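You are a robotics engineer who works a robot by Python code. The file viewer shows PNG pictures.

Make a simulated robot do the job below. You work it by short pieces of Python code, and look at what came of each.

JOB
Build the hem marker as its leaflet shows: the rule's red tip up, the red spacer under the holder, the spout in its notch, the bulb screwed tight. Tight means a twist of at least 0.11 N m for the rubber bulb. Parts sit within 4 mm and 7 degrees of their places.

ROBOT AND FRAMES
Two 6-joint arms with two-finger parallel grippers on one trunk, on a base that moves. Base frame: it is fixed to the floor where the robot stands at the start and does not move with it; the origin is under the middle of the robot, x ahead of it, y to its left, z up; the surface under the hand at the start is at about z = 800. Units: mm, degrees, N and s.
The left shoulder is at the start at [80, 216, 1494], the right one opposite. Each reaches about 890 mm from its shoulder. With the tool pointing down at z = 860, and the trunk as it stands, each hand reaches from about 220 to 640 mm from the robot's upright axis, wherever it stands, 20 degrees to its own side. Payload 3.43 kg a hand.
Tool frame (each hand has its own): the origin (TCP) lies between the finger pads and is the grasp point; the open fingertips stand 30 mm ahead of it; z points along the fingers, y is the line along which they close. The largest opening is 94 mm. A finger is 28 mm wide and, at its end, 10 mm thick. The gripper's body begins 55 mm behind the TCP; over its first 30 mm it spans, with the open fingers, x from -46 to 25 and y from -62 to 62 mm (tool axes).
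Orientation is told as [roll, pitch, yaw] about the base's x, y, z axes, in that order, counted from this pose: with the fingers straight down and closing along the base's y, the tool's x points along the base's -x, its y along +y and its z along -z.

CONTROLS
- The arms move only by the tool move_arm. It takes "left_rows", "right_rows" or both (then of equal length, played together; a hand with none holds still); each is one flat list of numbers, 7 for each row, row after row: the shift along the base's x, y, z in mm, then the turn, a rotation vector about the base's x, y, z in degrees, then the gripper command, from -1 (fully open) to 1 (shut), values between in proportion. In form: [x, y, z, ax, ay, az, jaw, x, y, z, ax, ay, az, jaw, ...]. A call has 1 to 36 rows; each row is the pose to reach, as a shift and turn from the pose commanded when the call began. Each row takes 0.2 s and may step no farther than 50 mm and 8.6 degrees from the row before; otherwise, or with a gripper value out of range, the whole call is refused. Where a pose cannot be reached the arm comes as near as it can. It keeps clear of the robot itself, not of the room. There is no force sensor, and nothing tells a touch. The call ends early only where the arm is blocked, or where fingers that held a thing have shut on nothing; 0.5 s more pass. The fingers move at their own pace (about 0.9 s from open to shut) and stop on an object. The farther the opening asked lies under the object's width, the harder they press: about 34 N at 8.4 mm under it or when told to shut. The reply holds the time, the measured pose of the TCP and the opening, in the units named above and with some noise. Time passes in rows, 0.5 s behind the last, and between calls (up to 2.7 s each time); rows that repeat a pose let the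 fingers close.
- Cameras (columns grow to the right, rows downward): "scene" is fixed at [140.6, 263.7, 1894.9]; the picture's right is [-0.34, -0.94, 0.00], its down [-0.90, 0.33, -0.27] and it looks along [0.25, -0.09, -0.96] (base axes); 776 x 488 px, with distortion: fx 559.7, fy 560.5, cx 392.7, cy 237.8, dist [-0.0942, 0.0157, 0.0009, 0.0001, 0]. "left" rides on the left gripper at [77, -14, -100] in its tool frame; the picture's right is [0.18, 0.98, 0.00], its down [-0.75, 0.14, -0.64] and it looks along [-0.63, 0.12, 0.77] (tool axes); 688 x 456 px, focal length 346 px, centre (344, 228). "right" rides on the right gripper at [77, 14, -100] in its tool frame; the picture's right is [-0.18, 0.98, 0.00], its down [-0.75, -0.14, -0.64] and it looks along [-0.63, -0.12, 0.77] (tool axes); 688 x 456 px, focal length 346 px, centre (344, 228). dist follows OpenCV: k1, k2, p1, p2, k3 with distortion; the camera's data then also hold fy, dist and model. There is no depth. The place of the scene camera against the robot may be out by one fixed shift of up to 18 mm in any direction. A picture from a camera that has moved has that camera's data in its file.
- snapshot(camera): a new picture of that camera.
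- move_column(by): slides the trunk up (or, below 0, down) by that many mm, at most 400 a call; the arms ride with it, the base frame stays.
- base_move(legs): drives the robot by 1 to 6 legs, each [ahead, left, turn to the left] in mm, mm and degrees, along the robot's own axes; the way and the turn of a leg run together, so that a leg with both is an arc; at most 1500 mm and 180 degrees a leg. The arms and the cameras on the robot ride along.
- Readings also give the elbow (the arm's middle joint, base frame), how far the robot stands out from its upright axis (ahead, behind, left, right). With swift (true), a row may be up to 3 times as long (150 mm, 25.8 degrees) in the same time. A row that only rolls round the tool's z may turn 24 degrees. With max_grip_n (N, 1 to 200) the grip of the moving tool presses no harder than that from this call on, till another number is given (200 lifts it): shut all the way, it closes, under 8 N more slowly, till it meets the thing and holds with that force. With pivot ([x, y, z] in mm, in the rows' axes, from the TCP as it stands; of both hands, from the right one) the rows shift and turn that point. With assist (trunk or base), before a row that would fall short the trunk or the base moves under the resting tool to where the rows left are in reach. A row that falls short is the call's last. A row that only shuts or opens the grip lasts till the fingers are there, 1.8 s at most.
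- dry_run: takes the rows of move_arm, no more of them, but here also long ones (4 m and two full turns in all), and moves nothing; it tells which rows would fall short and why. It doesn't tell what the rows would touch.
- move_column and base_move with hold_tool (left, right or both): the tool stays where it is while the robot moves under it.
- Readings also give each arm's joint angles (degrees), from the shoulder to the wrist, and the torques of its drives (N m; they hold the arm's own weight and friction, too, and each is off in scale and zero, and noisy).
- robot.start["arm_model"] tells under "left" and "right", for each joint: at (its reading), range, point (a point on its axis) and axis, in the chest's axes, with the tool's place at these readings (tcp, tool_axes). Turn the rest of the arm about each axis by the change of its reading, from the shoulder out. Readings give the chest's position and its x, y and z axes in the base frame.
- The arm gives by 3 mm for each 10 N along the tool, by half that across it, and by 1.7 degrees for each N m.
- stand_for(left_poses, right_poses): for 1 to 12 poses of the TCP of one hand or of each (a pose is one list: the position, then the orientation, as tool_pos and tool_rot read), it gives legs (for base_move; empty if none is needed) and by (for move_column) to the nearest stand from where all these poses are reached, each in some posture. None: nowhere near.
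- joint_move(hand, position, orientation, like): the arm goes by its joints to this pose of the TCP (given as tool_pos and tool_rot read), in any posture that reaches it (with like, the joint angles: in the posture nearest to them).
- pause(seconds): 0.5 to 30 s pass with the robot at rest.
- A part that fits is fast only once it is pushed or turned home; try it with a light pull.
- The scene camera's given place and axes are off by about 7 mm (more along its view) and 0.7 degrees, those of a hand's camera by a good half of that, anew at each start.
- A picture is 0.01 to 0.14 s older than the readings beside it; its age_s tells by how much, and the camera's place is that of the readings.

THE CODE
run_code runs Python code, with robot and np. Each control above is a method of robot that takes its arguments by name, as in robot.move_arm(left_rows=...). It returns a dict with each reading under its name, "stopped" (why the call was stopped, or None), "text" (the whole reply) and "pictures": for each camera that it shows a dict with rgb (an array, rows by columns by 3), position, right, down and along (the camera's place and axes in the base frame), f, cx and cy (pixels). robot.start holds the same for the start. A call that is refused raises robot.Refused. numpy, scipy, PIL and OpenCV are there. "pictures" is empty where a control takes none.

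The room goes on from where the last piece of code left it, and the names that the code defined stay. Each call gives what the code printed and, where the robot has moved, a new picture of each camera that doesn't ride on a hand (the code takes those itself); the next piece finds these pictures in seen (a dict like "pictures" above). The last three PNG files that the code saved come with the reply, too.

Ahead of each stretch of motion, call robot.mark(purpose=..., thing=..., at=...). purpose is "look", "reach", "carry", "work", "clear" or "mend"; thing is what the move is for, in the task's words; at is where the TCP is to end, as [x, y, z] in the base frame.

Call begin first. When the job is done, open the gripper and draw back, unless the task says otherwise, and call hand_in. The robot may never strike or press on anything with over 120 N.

Request:
begin()

```text
The code runs in /workdir/runs/start0.
t: 0.0
left_tool_pos: [489.0, 342.5, 1045.8]
left_tool_rot: [0.0, 0.0, 0.0]
left_gripper_width: 94.2
left_joint angles: [17.3, 13.9, 0.0, 100.8, 0.0, -114.7, -17.3]
left_joint torques: [0.04, 12.79, -0.55, 4.18, -0.11, -0.02, -0.1]
left_elbow: [197.5, 253.4, 1151.9]
right_tool_pos: [532.6, -457.9, 1019.6]
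right_tool_rot: [0.0, 0.0, 0.0]
right_gripper_width: 94.1
right_joint angles: [28.3, 26.8, 0.0, 76.7, 0.0, -103.4, -28.3]
right_joint torques: [-0.3, 15.68, 0.99, 6.24, -0.05, -0.12, 0.22]
right_elbow: [254.3, -306.8, 1190.1]
trunk travel left (down, up): [-825.0, 15.0]
robot x, y, heading: [1.0, -0.6, -0.1]
stands out: [584.0, 332.0, 405.0, 521.0]
chest position: [-0.3, 0.2, 1495.1]
chest axes: [[1.0, 0.0, -0.0002], [0.0, 1.0, 0.0], [0.0002, 0.0, 1.0]]
at 0 s; pictures: scene
```

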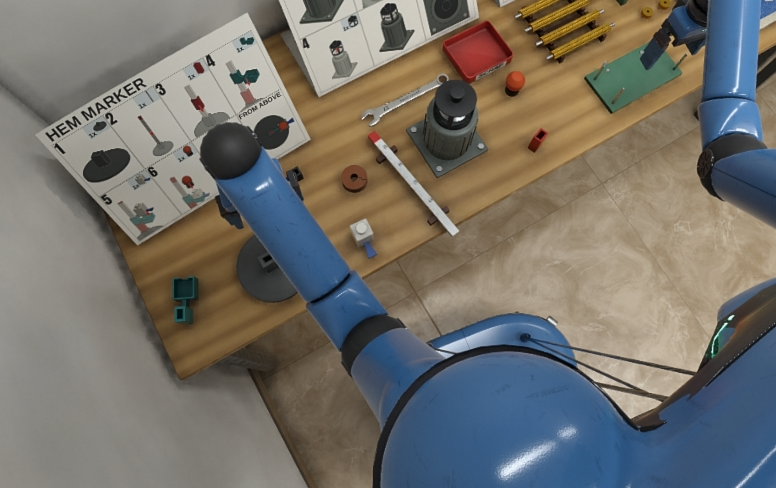

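```python
from PIL import Image
import cv2
print(robot.start.keys())
print(robot.start['arm_model'])
P={}
for c in ['scene','left','right']:
    r=robot.snapshot(camera=c)
    p=r['pictures'][c]; P[c]=p
    print(c,{k:v for k,v in p.items() if k!='rgb'})
    Image.fromarray(p['rgb']).resize((p['rgb'].shape[1]*2,p['rgb'].shape[0]*2),Image.LANCZOS).save(f'{c}0.png')
```

```text
dict_keys(['stopped', 'text', 't', 'left_tool_pos', 'left_tool_rot', 'left_gripper_width', 'left_joint angles', 'left_joint torques', 'left_elbow', 'right_tool_pos', 'right_tool_rot', 'right_gripper_width', 'right_joint angles', 'right_joint torques', 'right_elbow', 'trunk travel left (down, up)', 'robot x, y, heading', 'stands out', 'chest position', 'chest axes', 'pictures', 'arm_model'])
{'left': {'at': [17.33, 13.95, 0.0, 100.79, 0.0, -114.74, -17.33], 'range': [[-107.0, 107.0], [-66.0, 124.0], [0.0, 0.0], [2.0, 147.0], [-164.0, 164.0], [-115.0, 115.0], [-172.0, 172.0]], 'point': [[79.6, 215.7, 102.1], [79.6, 215.7, 0.2], [104.7, 223.5, -105.3], [197.4, 252.4, -342.6], [300.3, 284.5, -333.6], [487.5, 342.9, -243.2], [487.5, 342.9, -313.2]], 'axis': [[-0.0002, 0.0, 1.0], [0.2979, -0.9546, 0.0001], [0.0, 0.0, 0.0], [0.2979, -0.9546, 0.0001], [-0.8669, -0.2705, -0.4187], [0.2979, -0.9546, 0.0001], [-0.0002, 0.0, 1.0]], 'slides': [False, False, False, False, False, False, False], 'tcp': [487.5, 342.9, -448.2], 'tool_axes': [[-1.0, 0.0, -0.0002], [0.0, 1.0, 0.0], [0.0002, 0.0, -1.0]]}, 'right': {'at': [28.31, 26.79, 0.0, 76.65, 0.0, -103.44, -28.3], 'range': [[-107.0, 107.0], [-66.0, 124.0], [0.0, 0.0], [2.0, 147.0], [-164.0, 164.0], [-115.0, 115.0], [-172.0, 172.0]], 'point': [[79.6, -215.6, 102.1], [79.6, -215.6, 0.2], [122.8, -238.8, -96.8], [252.6, -308.7, -306.6], [347.2, -359.7, -318.9], [532.1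, -459.3, -268.7], [532.2, -459.3, -338.7]], 'axis': [[0.0002, 0.0, -1.0], [-0.4742, -0.8804, -0.0001], [0.0, 0.0, 0.0], [-0.4742, -0.8804, -0.0001], [0.8562, -0.4612, 0.2327], [-0.4742, -0.8804, 0.0], [0.0003, -0.0001, -1.0]], 'slides': [False, False, False, False, False, False, False], 'tcp': [532.2, -459.3, -473.7], 'tool_axes': [[-1.0, 0.0001, -0.0003], [0.0001, 1.0, -0.0001], [0.0003, -0.0001, -1.0]]}}
scene {'position': array([ 140.6,  263.7, 1894.9]), 'right': array([-0.3449, -0.9386,  0.    ]), 'down': array([-0.9042,  0.3322, -0.2686]), 'along': array([ 0.2521, -0.0926, -0.9633]), 'f': 559.7, 'cx': 392.7, 'cy': 237.8, 'fy': 560.5, 'dist': array([-0.0942,  0.0157,  0.0009,  0.0001,  0.    ]), 'model': 'radial', 'age_s': 0.037}
left {'position': array([ 410.6,  328.2, 1145. ]), 'right': array([-1.835e-01,  9.830e-01, -9.000e-04]), 'down': array([0.7536, 0.1413, 0.642 ]), 'along': array([ 0.6312,  0.1172, -0.7667]), 'f': 346.1, 'cx': 344.0, 'cy': 228.0, 'age_s': 0.027}
right {'position': array([ 455. , -444.4, 1118.7]), 'right': array([1.822e-01, 9.833e-01, 1.000e-04]), 'down': array([ 0.7536, -0.1397,  0.6423]), 'along': array([ 0.6316, -0.117 , -0.7664]), 'f': 346.1, 'cx': 344.0, 'cy': 228.0, 'age_s': 0.04}
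at 0 s; pictures: scene0.png, left0.png, right0.png
```

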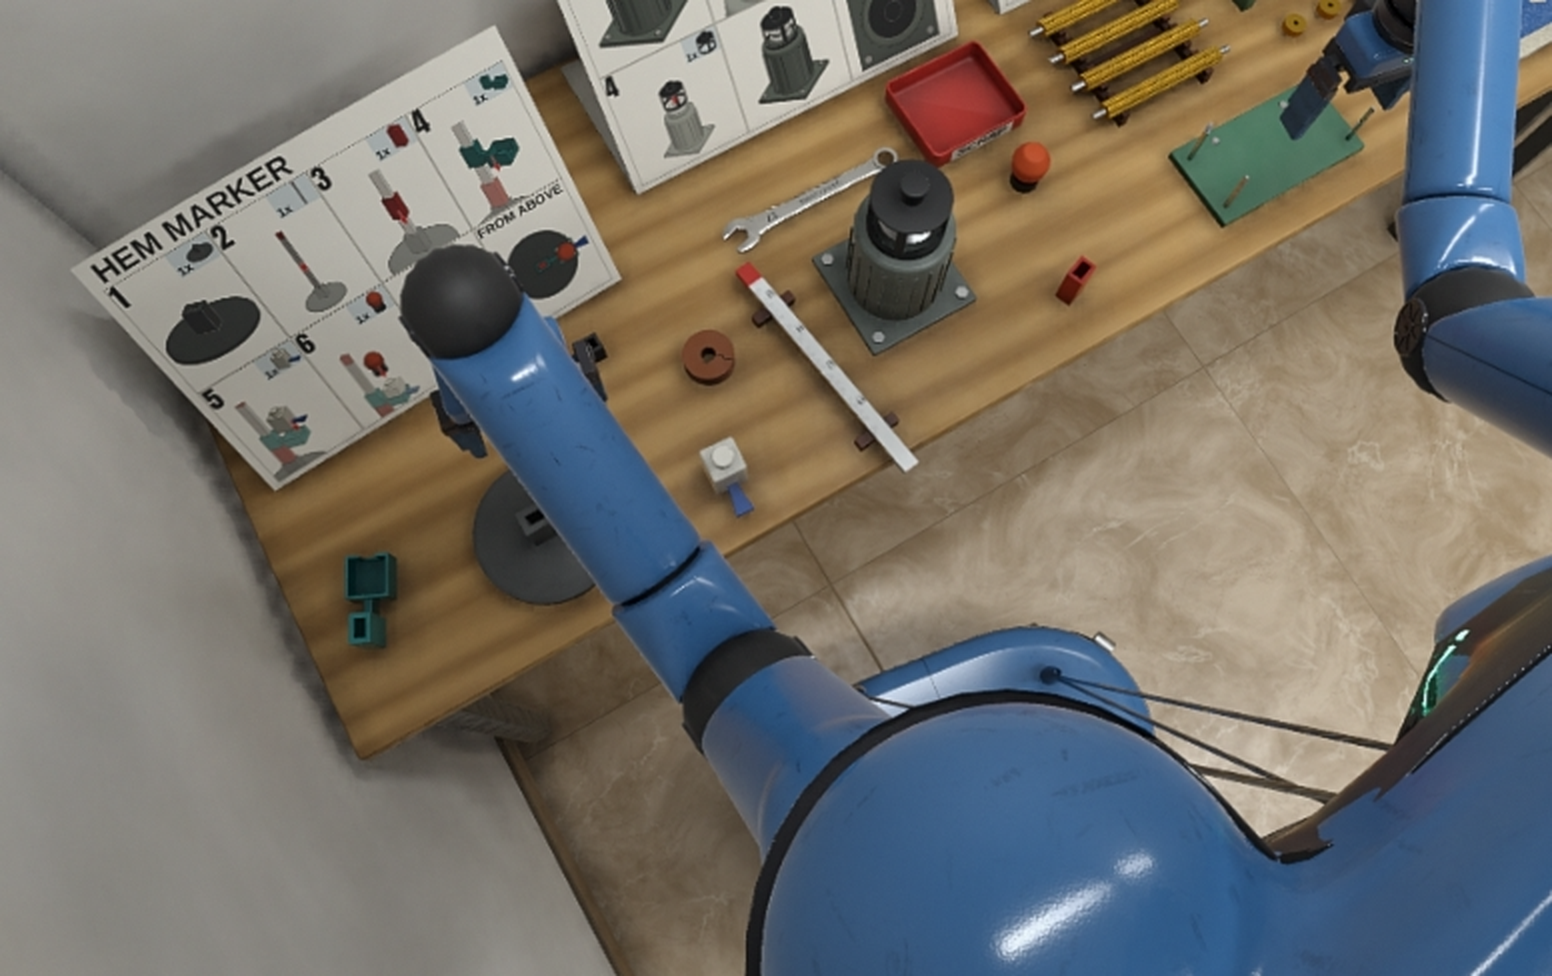

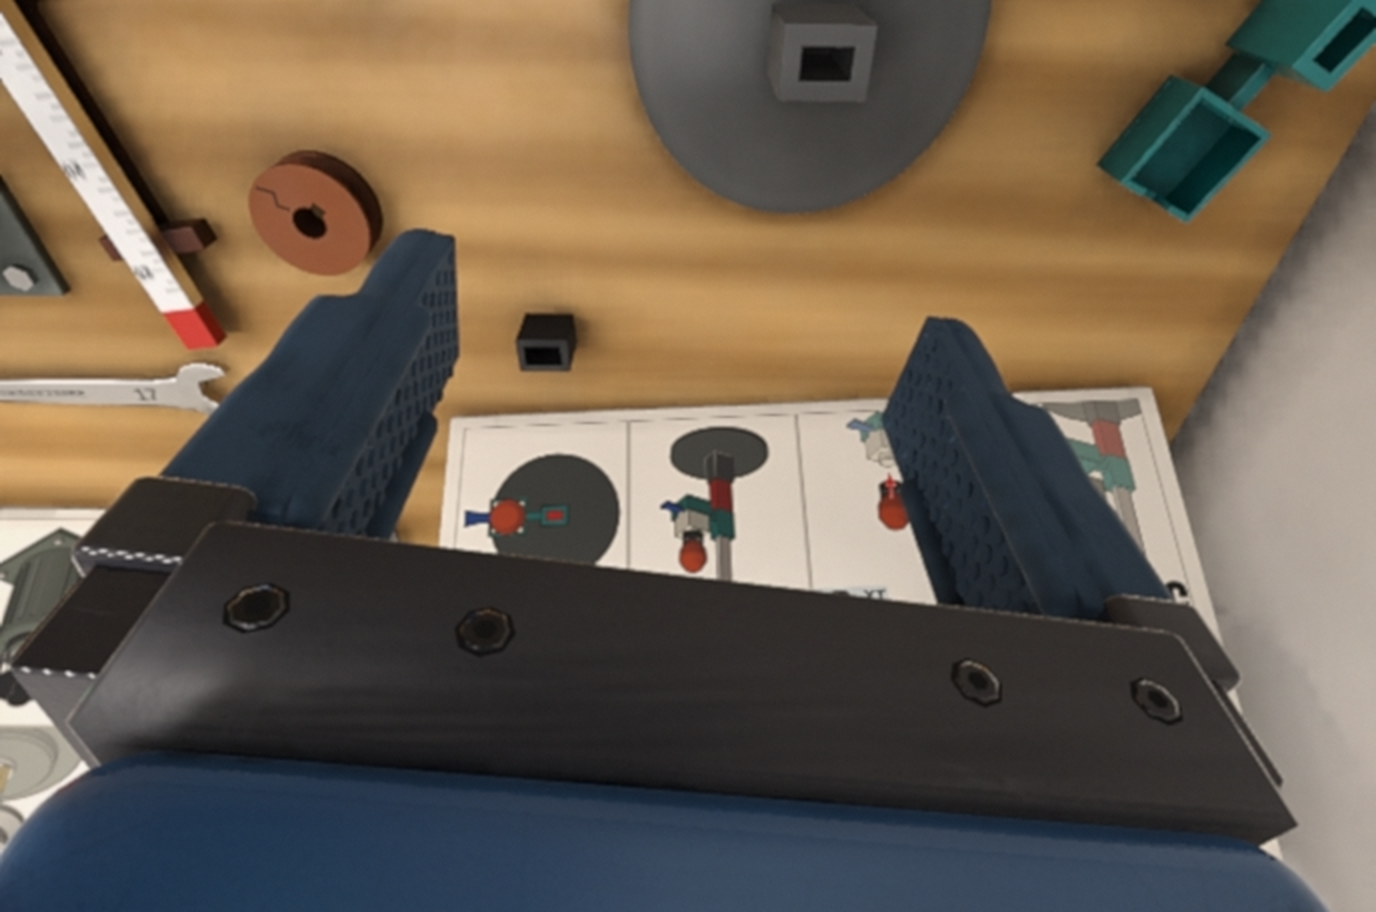

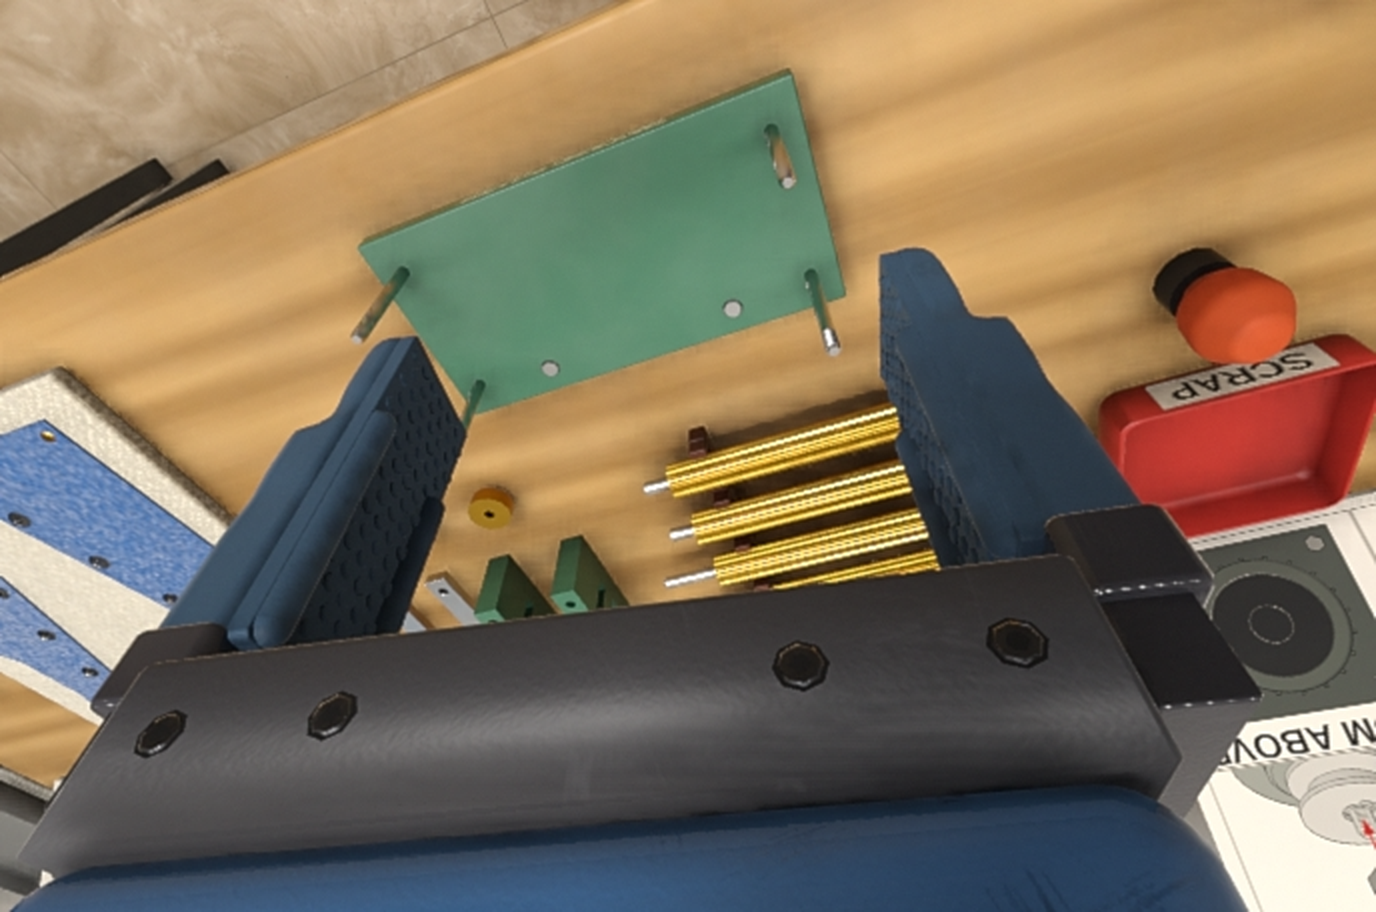

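```python
from scipy.spatial.transform import Rotation as Rot
def snap(c,n=6):
    ims=[];ps=[]
    for i in range(n):
        p=robot.snapshot(camera=c)['pictures'][c]; ims.append(p['rgb'].astype(np.float32)); ps.append(p)
    p=dict(p); p['rgb']=np.clip(np.mean(ims,0),0,255).astype(np.uint8)
    for k in ['position','right','down','along']:
        p[k]=np.mean([np.array(q[k]) for q in ps],0)
    return p
def Kmat(p): return np.array([[p['f'],0,p['cx']],[0,p.get('fy',p['f']),p['cy']],[0,0,1.]])
def Rm(p):
    M=np.array([p['right'],p['down'],p['along']],float); u,s,vt=np.linalg.svd(M); return u@vt
def ray(p,u,v):
    d=np.array(p.get('dist',np.zeros(5)),float)
    x=cv2.undistortPoints(np.array([[[u,v]]],float),Kmat(p),d)[0,0]
    r=Rm(p).T@np.array([x[0],x[1],1]); return r/np.linalg.norm(r)
def onz(p,u,v,z):
    r=ray(p,u,v); o=np.array(p['position']); return o+r*(z-o[2])/r[2]
def proj(p,X):
    X=np.atleast_2d(np.array(X,float)); c=(X-p['position'])@Rm(p).T
    d=np.array(p.get('dist',np.zeros(5)),float)
    return cv2.projectPoints(c,np.zeros(3),np.zeros(3),Kmat(p),d)[0][:,0]
def tri(obs):
    A=np.zeros((3,3));b=np.zeros(3);L=[]
    for p,u,v in obs:
        r=ray(p,u,v);M=np.eye(3)-np.outer(r,r);A+=M;b+=M@p['position'];L.append((M,p['position']))
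    X=np.linalg.solve(A,b); return X,[float(np.linalg.norm(M@(X-o))) for M,o in L]
def crop(p,x0,y0,x1,y1,s,name,grid=10,gamma=1.0,pts=None,lines=None):
    im=p['rgb'][y0:y1,x0:x1]
    im=(255*(im/255.)**gamma).astype(np.uint8)
    im=cv2.resize(im,None,fx=s,fy=s,interpolation=cv2.INTER_CUBIC).copy()
    f=lambda u,v:(int(round((u-x0+.5)*s-.5)),int(round((v-y0+.5)*s-.5)))
    if grid:
        for x in range((x0//grid+1)*grid,x1,grid):
            X=f(x,0)[0]; cv2.line(im,(X,0),(X,8),(255,255,0),1); cv2.putText(im,str(x),(X-12,20),0,0.4,(255,255,0),1)
            for y in range((y0//grid+1)*grid,y1,grid): cv2.circle(im,f(x,y),1,(0,255,255),-1)
        for y in range((y0//grid+1)*grid,y1,grid):
            Y=f(0,y)[1]; cv2.line(im,(0,Y),(8,Y),(255,255,0),1); cv2.putText(im,str(y),(10,Y+4),0,0.4,(255,255,0),1)
    if pts is not None:
        for u,v in pts: cv2.circle(im,f(u,v),3,(255,0,255),1)
    if lines is not None:
        for a,b in lines: cv2.line(im,f(*a),f(*b),(255,0,255),1,cv2.LINE_AA)
    Image.fromarray(im).save(name); return im
S0=snap('scene',10);L0=snap('left',8);R0=snap('right',8)
# rectify leaflet
src=np.float32([[36,134],[247.5,13],[311,139],[138,244.5]])
H=cv2.getPerspectiveTransform(src,np.float32([[0,0],[1500,0],[1500,1000],[0,1000]]))
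Image.fromarray(cv2.warpPerspective(S0['rgb'],H,(1500,1000),flags=cv2.INTER_CUBIC)).save('a.png')
crop(S0,330,50,580,280,5,'b.png')
im=crop(L0,210,180,610,320,4,'c.png',grid=0); Image.fromarray(im[::-1,::-1]).save('c.png')
```

```text
at 0 s; pictures: a.png, b.png, c.png
```

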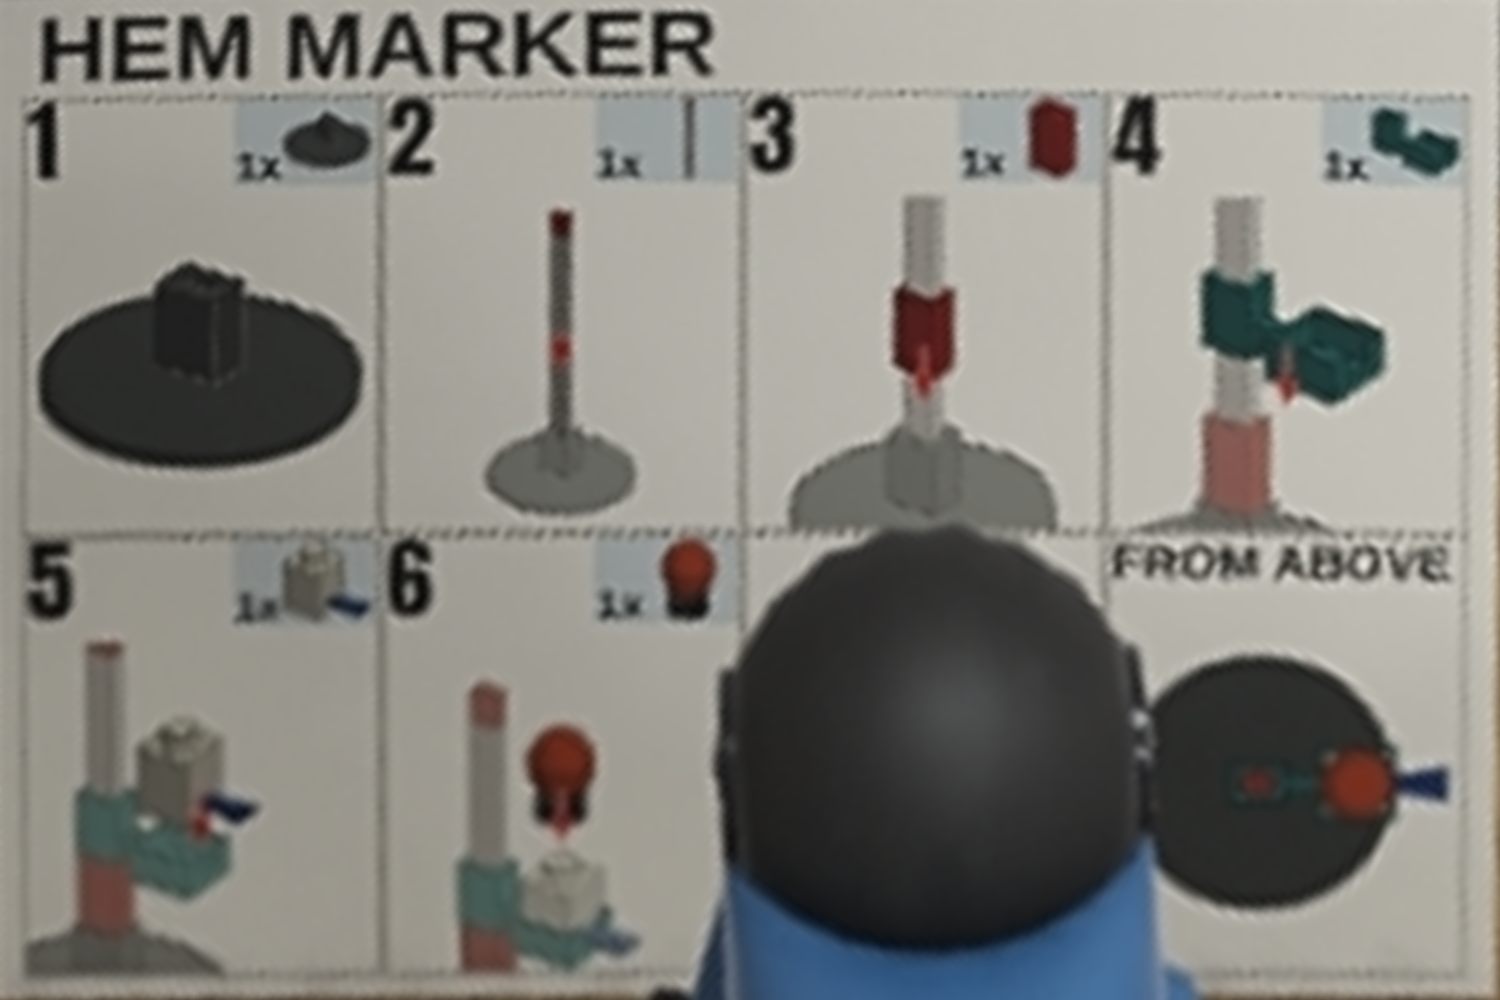

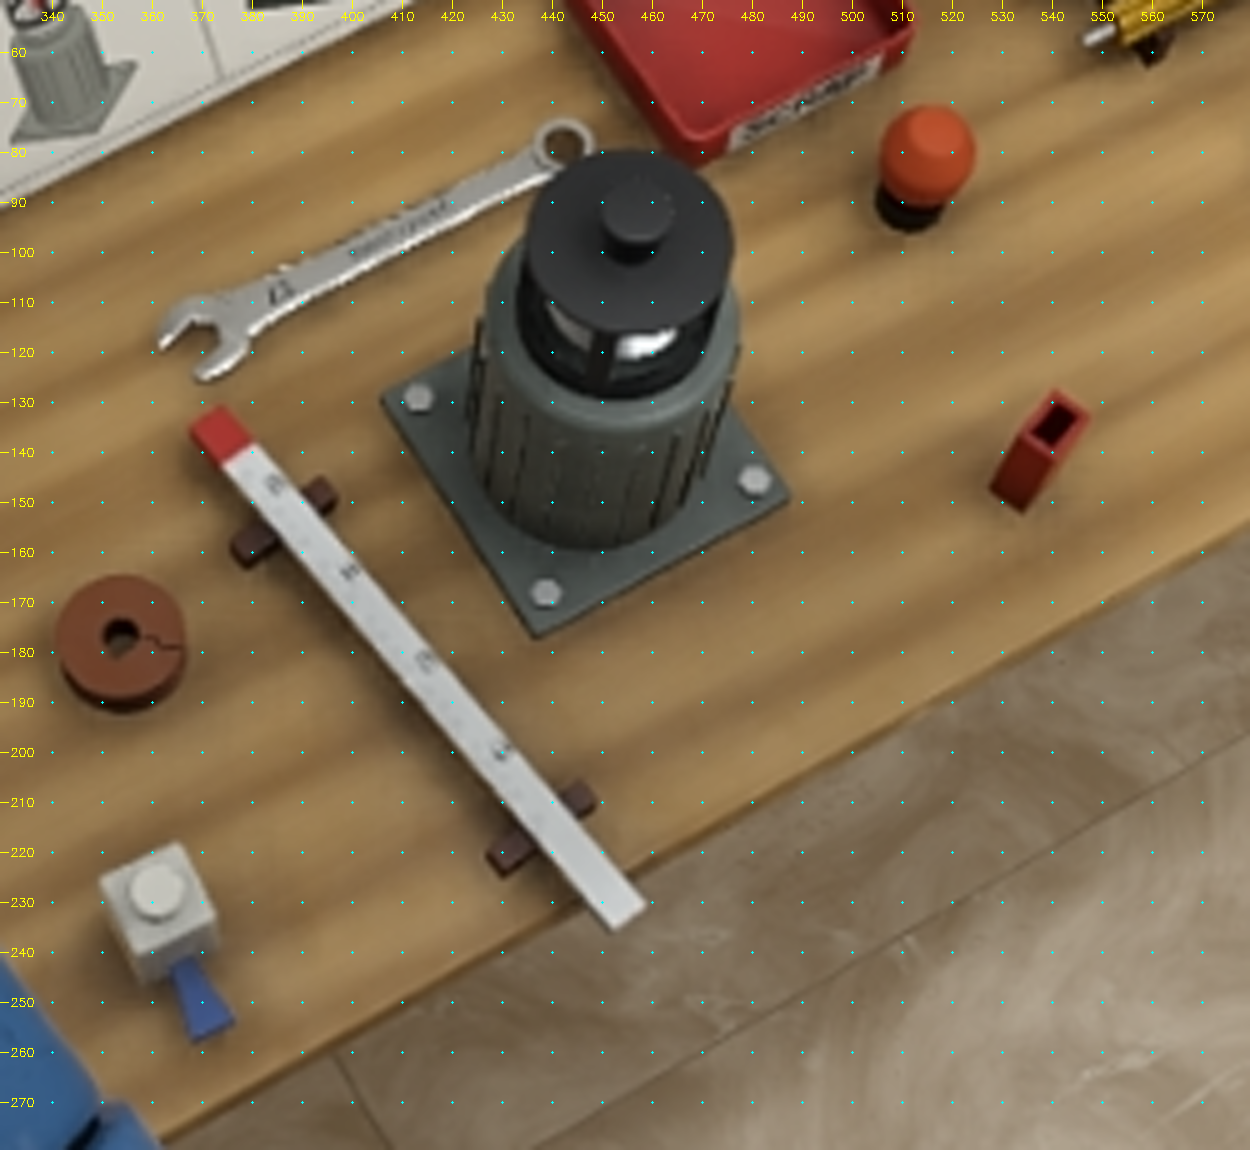

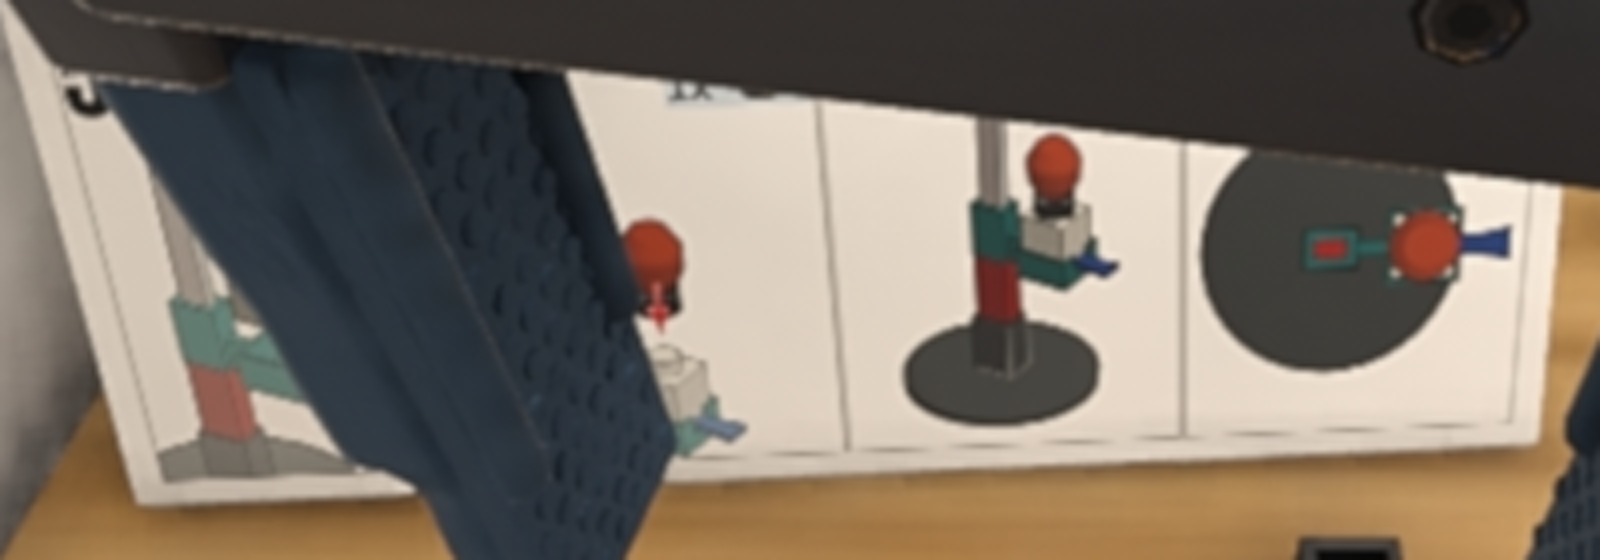

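```python
crop(S0,160,220,320,335,8,'a.png',gamma=0.7)
crop(L0,300,0,688,130,4,'b.png',gamma=0.8,grid=20)
crop(L0,0,0,300,220,5,'c.png',grid=20)
```

```text
at 0 s; pictures: a.png, b.png, c.png
```

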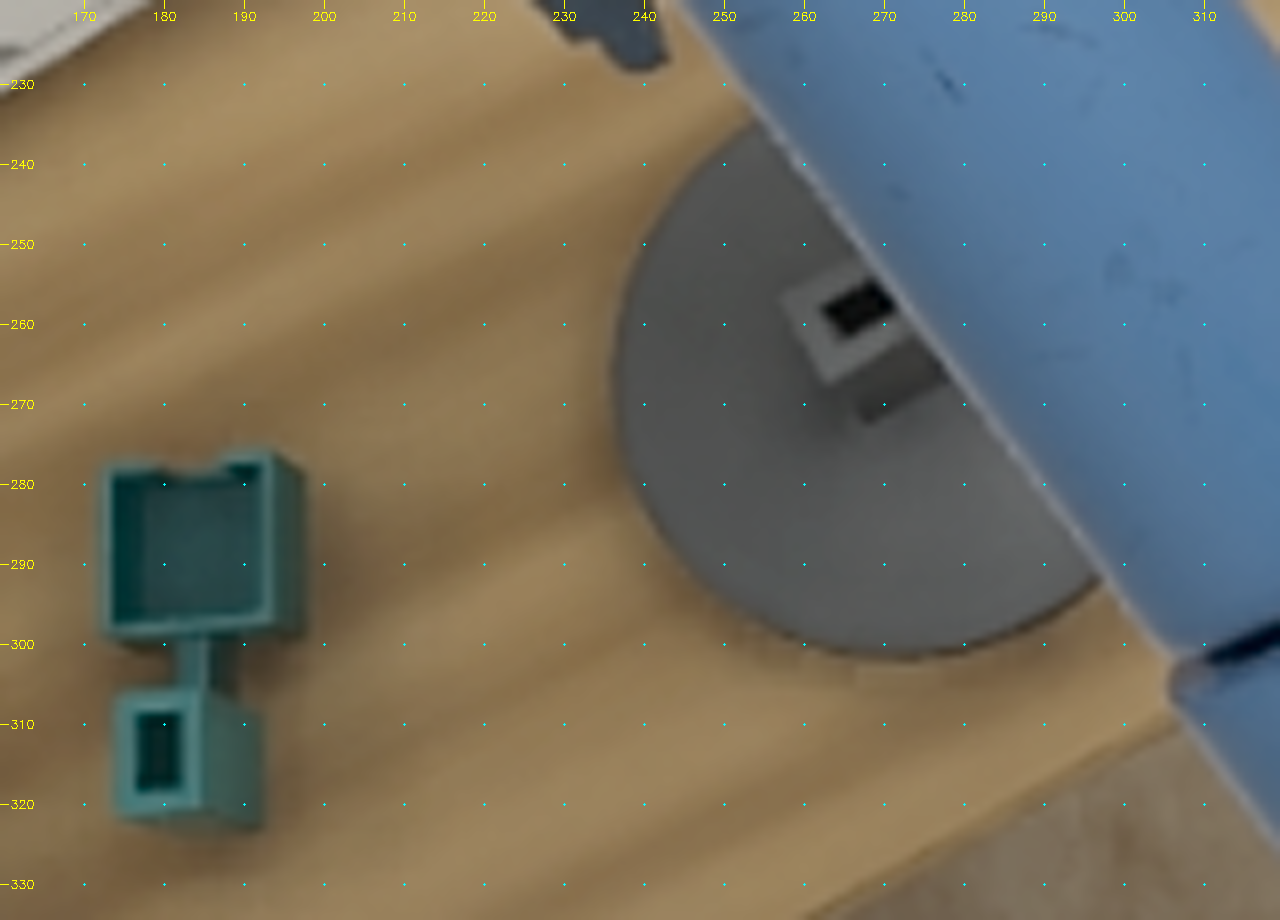

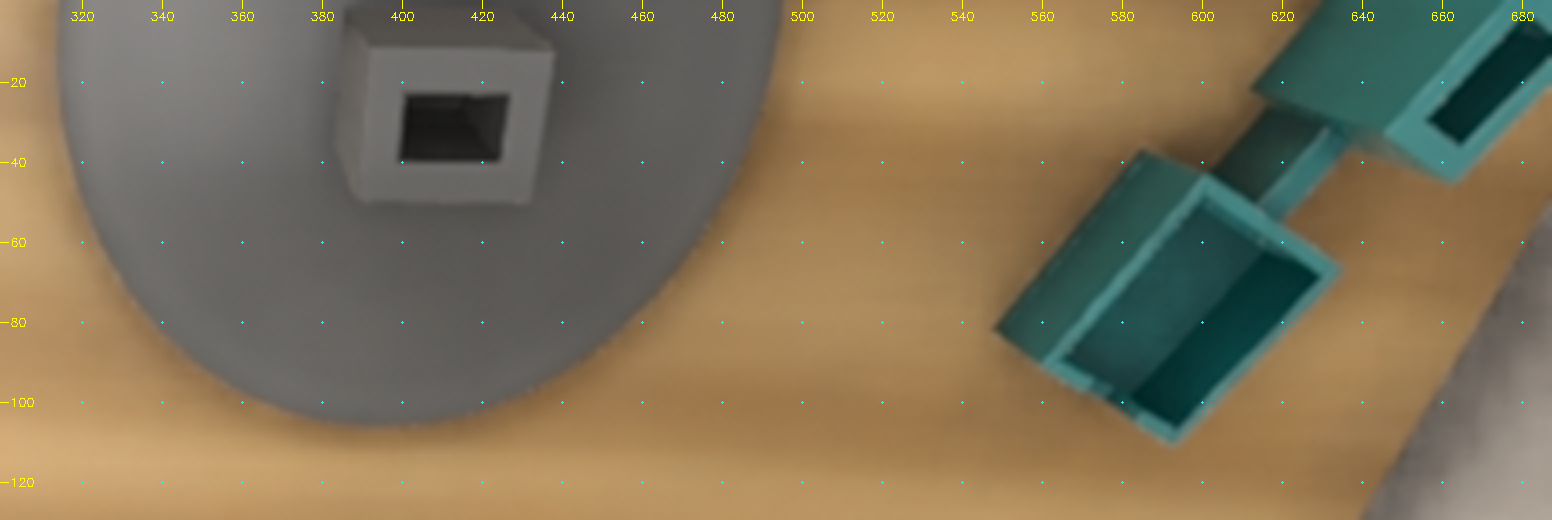

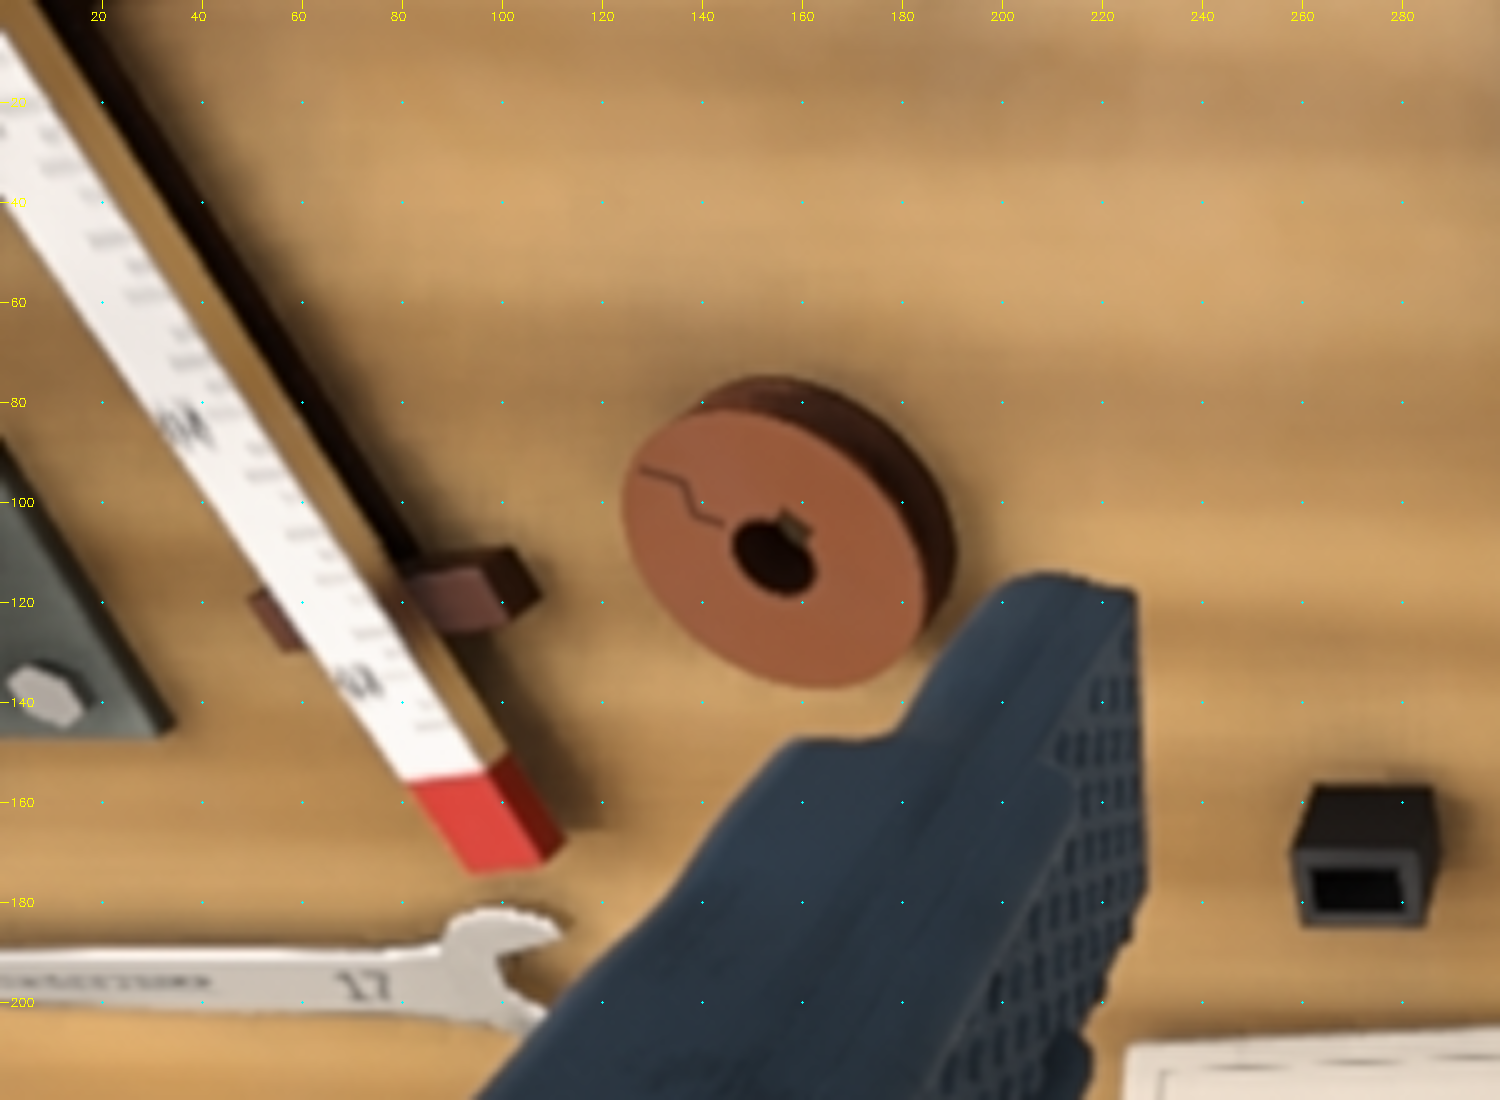

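```python
np.set_printoptions(precision=1,suppress=True,linewidth=160)
def cv_(x0,y0,s): return lambda X,Y:(x0+(X+.5)/s-.5,y0+(Y+.5)/s-.5)
sa=cv_(160,220,8); sb=cv_(330,50,5); lb=cv_(300,0,4); lc=cv_(0,0,5); h=cv_(0,0,2)
pairs={
'sock far-left':(sa(780,292),lb(530,204)),
'sock near-left':(sa(827,384),lb(555,49)),
'hole far-left':(sa(819,304),lb(500,161)),
'hole near-left':(sa(842,339),lb(511,93)),
'cup FL':(sa(104,463),lb(1174,447)),
'cup FR':(sa(273,451),lb(1043,363)),
'cup NR':(sa(272,625),lb(1204,173)),
'cup NL':(sa(103,637),lb(1341,268)),
'cup FR bottom':(sa(307,472),lb(993,328)),
'cup NR bottom':(sa(305,635),lb(1143,150)),
'slv FL':(sa(116,692),lb(1453,183)),
'slv FR':(sa(201,688),lb(1383,135)),
'ruletip L':(sb(189,429),lc(543,866)),
'ruletip R':(sb(221,405),lc(470,875)),
'red L':(sb(222,466),lc(484,771)),
'red R':(sb(254,443),lc(407,783)),
'disc':(sb(121,634),lc(774,557)),
'bolt':(sb(418,397),lc(45,695)),
'plate':(sb(380,399),lc(160,739)),
'leaf R':(h(622,279),lc(1127,1044)),
'leaf L':(h(276,489),h(1152,388)),
}
for k,(a,b) in pairs.items():
    X,e=tri([(S0,*a),(L0,*b)]); print(k,X,np.array(e))
pairsR={'g1':(h(1222,224),h(790,70)),'g2':(h(1169,156),h(845,294)),'g3':(h(1364,146),h(360,246)),'dot':(h(1215,140),h(733,309)),'bulb':(sb(928,156),h(1237,315))}
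for k,(a,b) in pairsR.items():
    X,e=tri([(S0,*a),(R0,*b)]); print(k,X,np.array(e))
```

```text
sock far-left [473.7 420.5 822.8] [7. 7.]
sock near-left [443.  412.2 841.3] [7.4 7.4]
hole far-left [464.8 409.9 833. ] [7.3 7.3]
hole near-left [450.4 404.6 848.5] [7.2 7.2]
cup FL [500.7 605.  796.4] [3.2 3.2]
cup FR [489.5 563.7 791.6] [4. 4.]
cup NR [443.9 572.5 797.6] [5.2 5.2]
cup NL [455.2 613.9 800.9] [4.4 4.4]
cup FR bottom [489.7 563.9 764. ] [4.3 4.3]
cup NR bottom [444.3 571.  775.3] [5.7 5.7]
slv FL [433.6 606.1 824.6] [4.9 4.9]
slv FR [428.2 586.3 823.1] [4.7 4.7]
ruletip L [630.1 135.4 852.6] [4.9 4.9]
ruletip R [636.7 119.2 850.4] [5. 5.]
red L [610.4 128.7 851.9] [4.5 4.5]
red R [616.3 112.9 850.9] [4.3 4.3]
disc [552.6 192.5 860.5] [3.6 3.6]
bolt [618.3  40.2 837.7] [4.4 4.4]
plate [626.1  54.5 833.1] [3.4 3.4]
leaf R [672.8 243.1 830.1] [7.4 7.4]
leaf L [604.2 665.7 776.9] [1.3 1.3]
g1 [ 534.7 -410.6  773.6] [6.9 6.9]
g2 [ 642.2 -392.2  772.1] [0.2 0.2]
g3 [ 597.1 -675.1  706.7] [6.7 6.7]
dot [ 642.3 -453.8  771.1] [1.4 1.4]
bulb [ 663.1 -214.4  820.1] [1.1 1.1]
at 0 s; pictures: none, as the robot has not moved
```

```python
from scipy.optimize import least_squares
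for k,z in [('sock far-left',848),('sock near-left',848),('hole far-left',848),('cup FR bottom',800),('cup NR bottom',800),('ruletip L',825),('ruletip R',825),('plate',806),('leaf R',802),('leaf L',802)]:
    a,b=pairs[k]; print(k,onz(S0,*a,z),onz(L0,*b,z))
for k,z in [('g1',806),('g2',806),('g3',806),('dot',806),('bulb',845)]:
    a,b=pairsR[k]; print(k,onz(S0,*a,z),onz(R0,*b,z))
print('rule end',onz(S0,*sb(615,931),825),onz(S0,*sb(648,906),825))
print('spacer top',[onz(S0,*sb(*q),850) for q in [(1056,389),(1090,414),(1052,458),(1020,434)]],onz(S0,*sb(1021,514),800))
print('bottle top',[onz(S0,*sb(*q),840) for q in [(99,877),(178,841),(215,915),(135,952)]],onz(S0,*sb(140,984),800))
print('table edge',onz(S0,181,379,800),onz(S0,400,258,800),onz(S0,690,105,800))
print('wall',onz(S0,250,375,0),onz(S0,308,487,0),onz(S0,110,215,800))
print('sock',[onz(L0,*lb(*q),848) for q in [(370,46),(555,49),(530,204),(360,201)]],[onz(L0,*lb(*q),848) for q in [(404,93),(511,93),(500,161),(399,161)]])
AM=robot.start['arm_model']
def fk(side,q,chest=np.array([0,0,1495.]),Rc=np.eye(3)):
    m=AM[side];T=np.eye(4);pts=[]
    for i in range(7):
        a=np.array(m['axis'][i]);p=np.array(m['point'][i])
        pts.append(T[:3,:3]@p+T[:3,3])
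        if np.linalg.norm(a)<.5: continue
        R=Rot.from_rotvec(a/np.linalg.norm(a)*np.radians(q[i]-m['at'][i])).as_matrix()
        D=np.eye(4);D[:3,:3]=R;D[:3,3]=p-R@p;T=T@D
    return Rc@(T[:3,:3]@m['tcp']+T[:3,3])+chest,Rc@T[:3,:3]@np.array(m['tool_axes']).T,np.array(pts)@Rc.T+chest
print(fk('left',robot.start['left_joint angles']))
r=robot.snapshot(camera='left');print(r.keys());print(r['text'])
print(np.array([robot.snapshot(camera='left')['pictures']['left']['position'] for i in range(6)]))
```

```text
sock far-left [470.8 422.  848. ] [464.3 408.2 848. ]
sock near-left [445.  417.8 848. ] [438.7 403.7 848. ]
hole far-left [464.6 413.9 848. ] [458.2 399.9 848. ]
cup FR bottom [482.7 555.9 800. ] [478.5 539.6 800. ]
cup NR bottom [442.8 567.2 800. ] [437.6 551.2 800. ]
ruletip L [648.1 133.8 825. ] [645.  116.3 825. ]
ruletip R [653.9 117.5 825. ] [650.2 100.4 825. ]
plate [642.2  50.  806. ] [640.7  30.8 806. ]
leaf R [692.8 248.  802. ] [689.  230.4 802. ]
leaf L [595.2 656.6 802. ] [589.7 642.5 802. ]
g1 [ 530.2 -390.6  806. ] [ 521.  -415.2  806. ]
g2 [ 626.8 -372.3  806. ] [ 624.1 -397.3  806. ]
g3 [ 565.2 -595.9  806. ] [ 557.7 -620.3  806. ]
dot [ 628.2 -432.1  806. ] [ 622.1 -452.7  806. ]
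bulb [ 652.2 -203.7  845. ] [ 644.6 -233.8  845. ]
rule end [383.4  47.6 825. ] [388.5  31.4 825. ]
spacer top [array([ 531., -207.,  850.]), array([ 515.9, -215.6,  850. ]), array([ 503. , -192.2,  850. ]), array([ 517.4, -184.2,  850. ])] [ 500.9 -190.3  800. ]
bottle top [array([470.7, 233.3, 840. ]), array([473.9, 199.2, 840. ]), array([440.2, 195.6, 840. ]), array([436.8, 230.1, 840. ])] [434.7 231.3 800. ]
table edge [303.  639.9 800. ] [382.6 159.2 800. ] [ 487.7 -577.3  800. ]
wall [356.4 690.    0. ] [-42.1 618.2   0. ] [679.5 700.1 800. ]
sock [array([444.5, 370.2, 848. ]), array([438.7, 403.7, 848. ]), array([464.3, 408.2, 848. ]), array([469.9, 375.3, 848. ])] [array([450.6, 378.5, 848. ]), array([446.9, 398.1, 848. ]), array([458.2, 399.9, 848. ]), array([461.8, 380.8, 848. ])]
(array([ 487.3,  342.6, 1046.5]), array([[-1., -0.,  0.],
       [ 0.,  1., -0.],
       [-0., -0., -1.]]), array([[  79.6,  215.7, 1597.1],
       [  79.6,  215.7, 1495.2],
       [ 104.6,  223.5, 1389.7],
       [ 197.1,  252.2, 1152.3],
       [ 300.1,  284.3, 1161.2],
       [ 487.3,  342.6, 1251.5],
       [ 487.3,  342.6, 1181.5]]))
dict_keys(['stopped', 'text', 'taken', 'pictures'])
taken
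[[ 410.6  328.2 1145. ]
 [ 410.6  328.2 1145. ]
 [ 410.6  328.2 1145. ]
 [ 410.6  328.2 1145. ]
 [ 410.6  328.2 1145. ]
 [ 410.6  328.2 1145. ]]
at 0 s; pictures: none, as the robot has not moved
```

```python
def corr(p,d):
    # d: shift (camera axes, mm), rotation (camera axes, deg)
    q=dict(p);R=Rm(p);q['position']=np.array(p['position'])+R.T@d[:3]
    R2=(R.T@Rot.from_rotvec(np.radians(d[3:6])).as_matrix()).T
    q['right'],q['down'],q['along']=R2;return q
names=list(pairs);namesR=list(pairsR)
grp={'sock far-left':'s','sock near-left':'s','hole far-left':'s','hole near-left':'s','cup FL':'c','cup FR':'c','cup NR':'c','cup NL':'c','cup FR bottom':'t','cup NR bottom':'t','slv FL':'v','slv FR':'v','ruletip L':'r','ruletip R':'r','red L':'r','red R':'r','disc':'d','bolt':'b','plate':'p','leaf R':'l','leaf L':'l','g1':'g','g2':'g','g3':'g','dot':'g','bulb':'u'}
zp={'t':(800,2),'s':(848,15),'c':(822,10),'v':(840,10),'r':(825,10),'d':(820,10),'b':(812,4),'p':(806,3),'l':(802,3),'g':(806,3),'u':(840,15)}
gk=list(zp)
def res(x):
    s,l,rr=corr(S0,x[:6]),corr(L0,x[6:12]),corr(R0,x[12:18]);z=dict(zip(gk,x[18:18+len(gk)]));XY=x[18+len(gk):].reshape(-1,2)
    o=[x[:3]/10,x[3:6]/.6,x[6:9]/2.5,x[9:12]/.35,x[12:15]/2.5,x[15:18]/.35,[(z[k]-zp[k][0])/zp[k][1] for k in gk]]
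    for i,k in enumerate(names+namesR):
        X=[*XY[i],z[grp[k]]];a,b=(pairs|pairsR)[k]
        w=.3 if k=='bulb' else 1
        o+= [w*(proj(s,X)[0]-a)/.5,w*(proj(l if k in pairs else rr,X)[0]-b)/.7]
    return np.concatenate(o)
x0=np.r_[np.zeros(18),[zp[k][0] for k in gk],np.ravel([onz(S0,*(pairs|pairsR)[k][0],zp[grp[k]][0])[:2] for k in names+namesR])]
sol=least_squares(res,x0,loss='soft_l1');x=sol.x
np.set_printoptions(precision=2)
print(sol.cost,x[:6],x[6:12],x[12:18],dict(zip(gk,x[18:28].round(1))))
for k,v in zip(names+namesR,x[28:].reshape(-1,2)):print(k,v)
CS,CL,CR=x[:6].copy(),x[6:12].copy(),x[12:18].copy()
s=corr(S0,CS);zr=x[18+gk.index('r')]
print(s['position'])
print('rule end',onz(s,*sb(615,931),zr),onz(s,*sb(648,906),zr))
print('spacer top',[onz(s,*sb(*q),850) for q in [(1056,389),(1090,414),(1052,458),(1020,434)]],onz(s,*sb(1021,514),800))
print('bottle top',[onz(s,*sb(*q),845) for q in [(99,877),(178,841),(215,915),(135,952)]],onz(s,*sb(140,984),800))
print('lamp plate',[onz(s,*sb(*q),806) for q in [(380,399),(537,638),(792,497)]], [onz(s,*sb(637,210),z) for z in (950,975,1000,1025)])
```

```text
11.107221060601233 [ 8.87 -0.19 -6.08 -0.03  0.44  0.1 ] [-0.15 -0.48 -0.    0.09 -0.    0.13] [ 0.69  0.48  0.11 -0.   -0.01  0.01] {'t': np.float64(798.9), 's': np.float64(858.9), 'c': np.float64(821.5), 'v': np.float64(841.7), 'r': np.float64(823.8), 'd': np.float64(820.6), 'b': np.float64(812.4), 'p': np.float64(806.6), 'l': np.float64(803.2), 'g': np.float64(805.6)}
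Traceback (most recent call last):
  File "code6", line 23, in <module>
    for k,v in zip(names+namesR,x[28:].reshape(-1,2)):print(k,v)
                                ~~~~~~~~~~~~~~^^^^^^
ValueError: cannot reshape array of size 53 into shape (2)
at 0 s; pictures: none, as the robot has not moved
```

```python
for k,v in zip(names+namesR,x[29:].reshape(-1,2)):print(k,v)
print(x[28])
CS,CL,CR=x[:6].copy(),x[6:12].copy(),x[12:18].copy()
s=corr(S0,CS);zr=x[18+gk.index('r')]
print(s['position'])
print('rule end',onz(s,*sb(615,931),zr),onz(s,*sb(648,906),zr))
print('spacer top',[onz(s,*sb(*q),860) for q in [(1056,389),(1090,414),(1052,458),(1020,434)]],onz(s,*sb(1021,514),800))
print('bottle top',[onz(s,*sb(*q),845) for q in [(99,877),(178,841),(215,915),(135,952)]],onz(s,*sb(140,984),800))
print('lamp plate',[onz(s,*sb(*q),806) for q in [(380,399),(537,638),(792,497)]], [onz(s,*sb(637,210),z) for z in (950,975,1000,1025)])
print('supports',[onz(s,*sb(*q),814) for q in [(495,860),(588,790),(238,550),(328,485)]])
crop(S0,420,195,470,245,16,'a.png',grid=5)
crop(S0,515,115,565,165,16,'b.png',grid=5)
crop(R0,560,110,670,200,8,'c.png',grid=10,gamma=.7)
```

```text
sock far-left [461.63 405.22]
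sock near-left [436.86 401.02]
hole far-left [455.68 397.26]
hole near-left [444.91 395.38]
cup FL [490.61 583.41]
cup FR [478.62 541.85]
cup NR [436.87 552.91]
cup NL [448.22 594.3 ]
cup FR bottom [478.   540.46]
cup NR bottom [437.18 552.14]
slv FL [427.92 588.28]
slv FR [422.82 568.39]
ruletip L [643.57 116.12]
ruletip R [649.04  99.99]
red L [622.32 109.43]
red R [627.94  93.18]
disc [566.5  173.67]
bolt [628.08  17.64]
plate [637.52  32.25]
leaf R [686.47 230.83]
leaf L [588.75 640.82]
g1 [ 521.99 -414.33]
g2 [ 624.63 -396.49]
g3 [ 558.49 -620.27]
dot [ 622.86 -452.61]
bulb [ 650.67 -227.18]
837.3119216070324
[ 136.18  255.88 1900.81]
rule end [376.92  30.42 823.79] [381.98  14.03 823.79]
spacer top [array([ 521.14, -221.89,  860.  ]), array([ 505.98, -230.5 ,  860.  ]), array([ 493.21, -207.04,  860.  ]), array([ 507.55, -199.03,  860.  ])] [ 494.29 -209.76  800.  ]
bottle top [array([463.2 , 217.57, 845.  ]), array([466.4 , 183.37, 845.  ]), array([432.7 , 179.95, 845.  ]), array([429.4 , 214.41, 845.  ])] [428.48 215.21 800.  ]
lamp plate [array([636.6 ,  32.14, 806.  ]), array([510.57,   9.45, 806.  ]), array([ 533.16, -117.22,  806.  ])] [array([612.01, -59.7 , 950.  ]), array([599.5, -51.4, 975. ]), array([ 586.98,  -43.1 , 1000.  ]), array([ 574.47,  -34.8 , 1025.  ])]
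supports [array([423.84,  63.02, 814.  ]), array([438.57,  16.23, 814.  ]), array([588.09, 114.63, 814.  ]), array([602.95,  68.72, 814.  ])]
at 0 s; pictures: a.png, b.png, c.png
```

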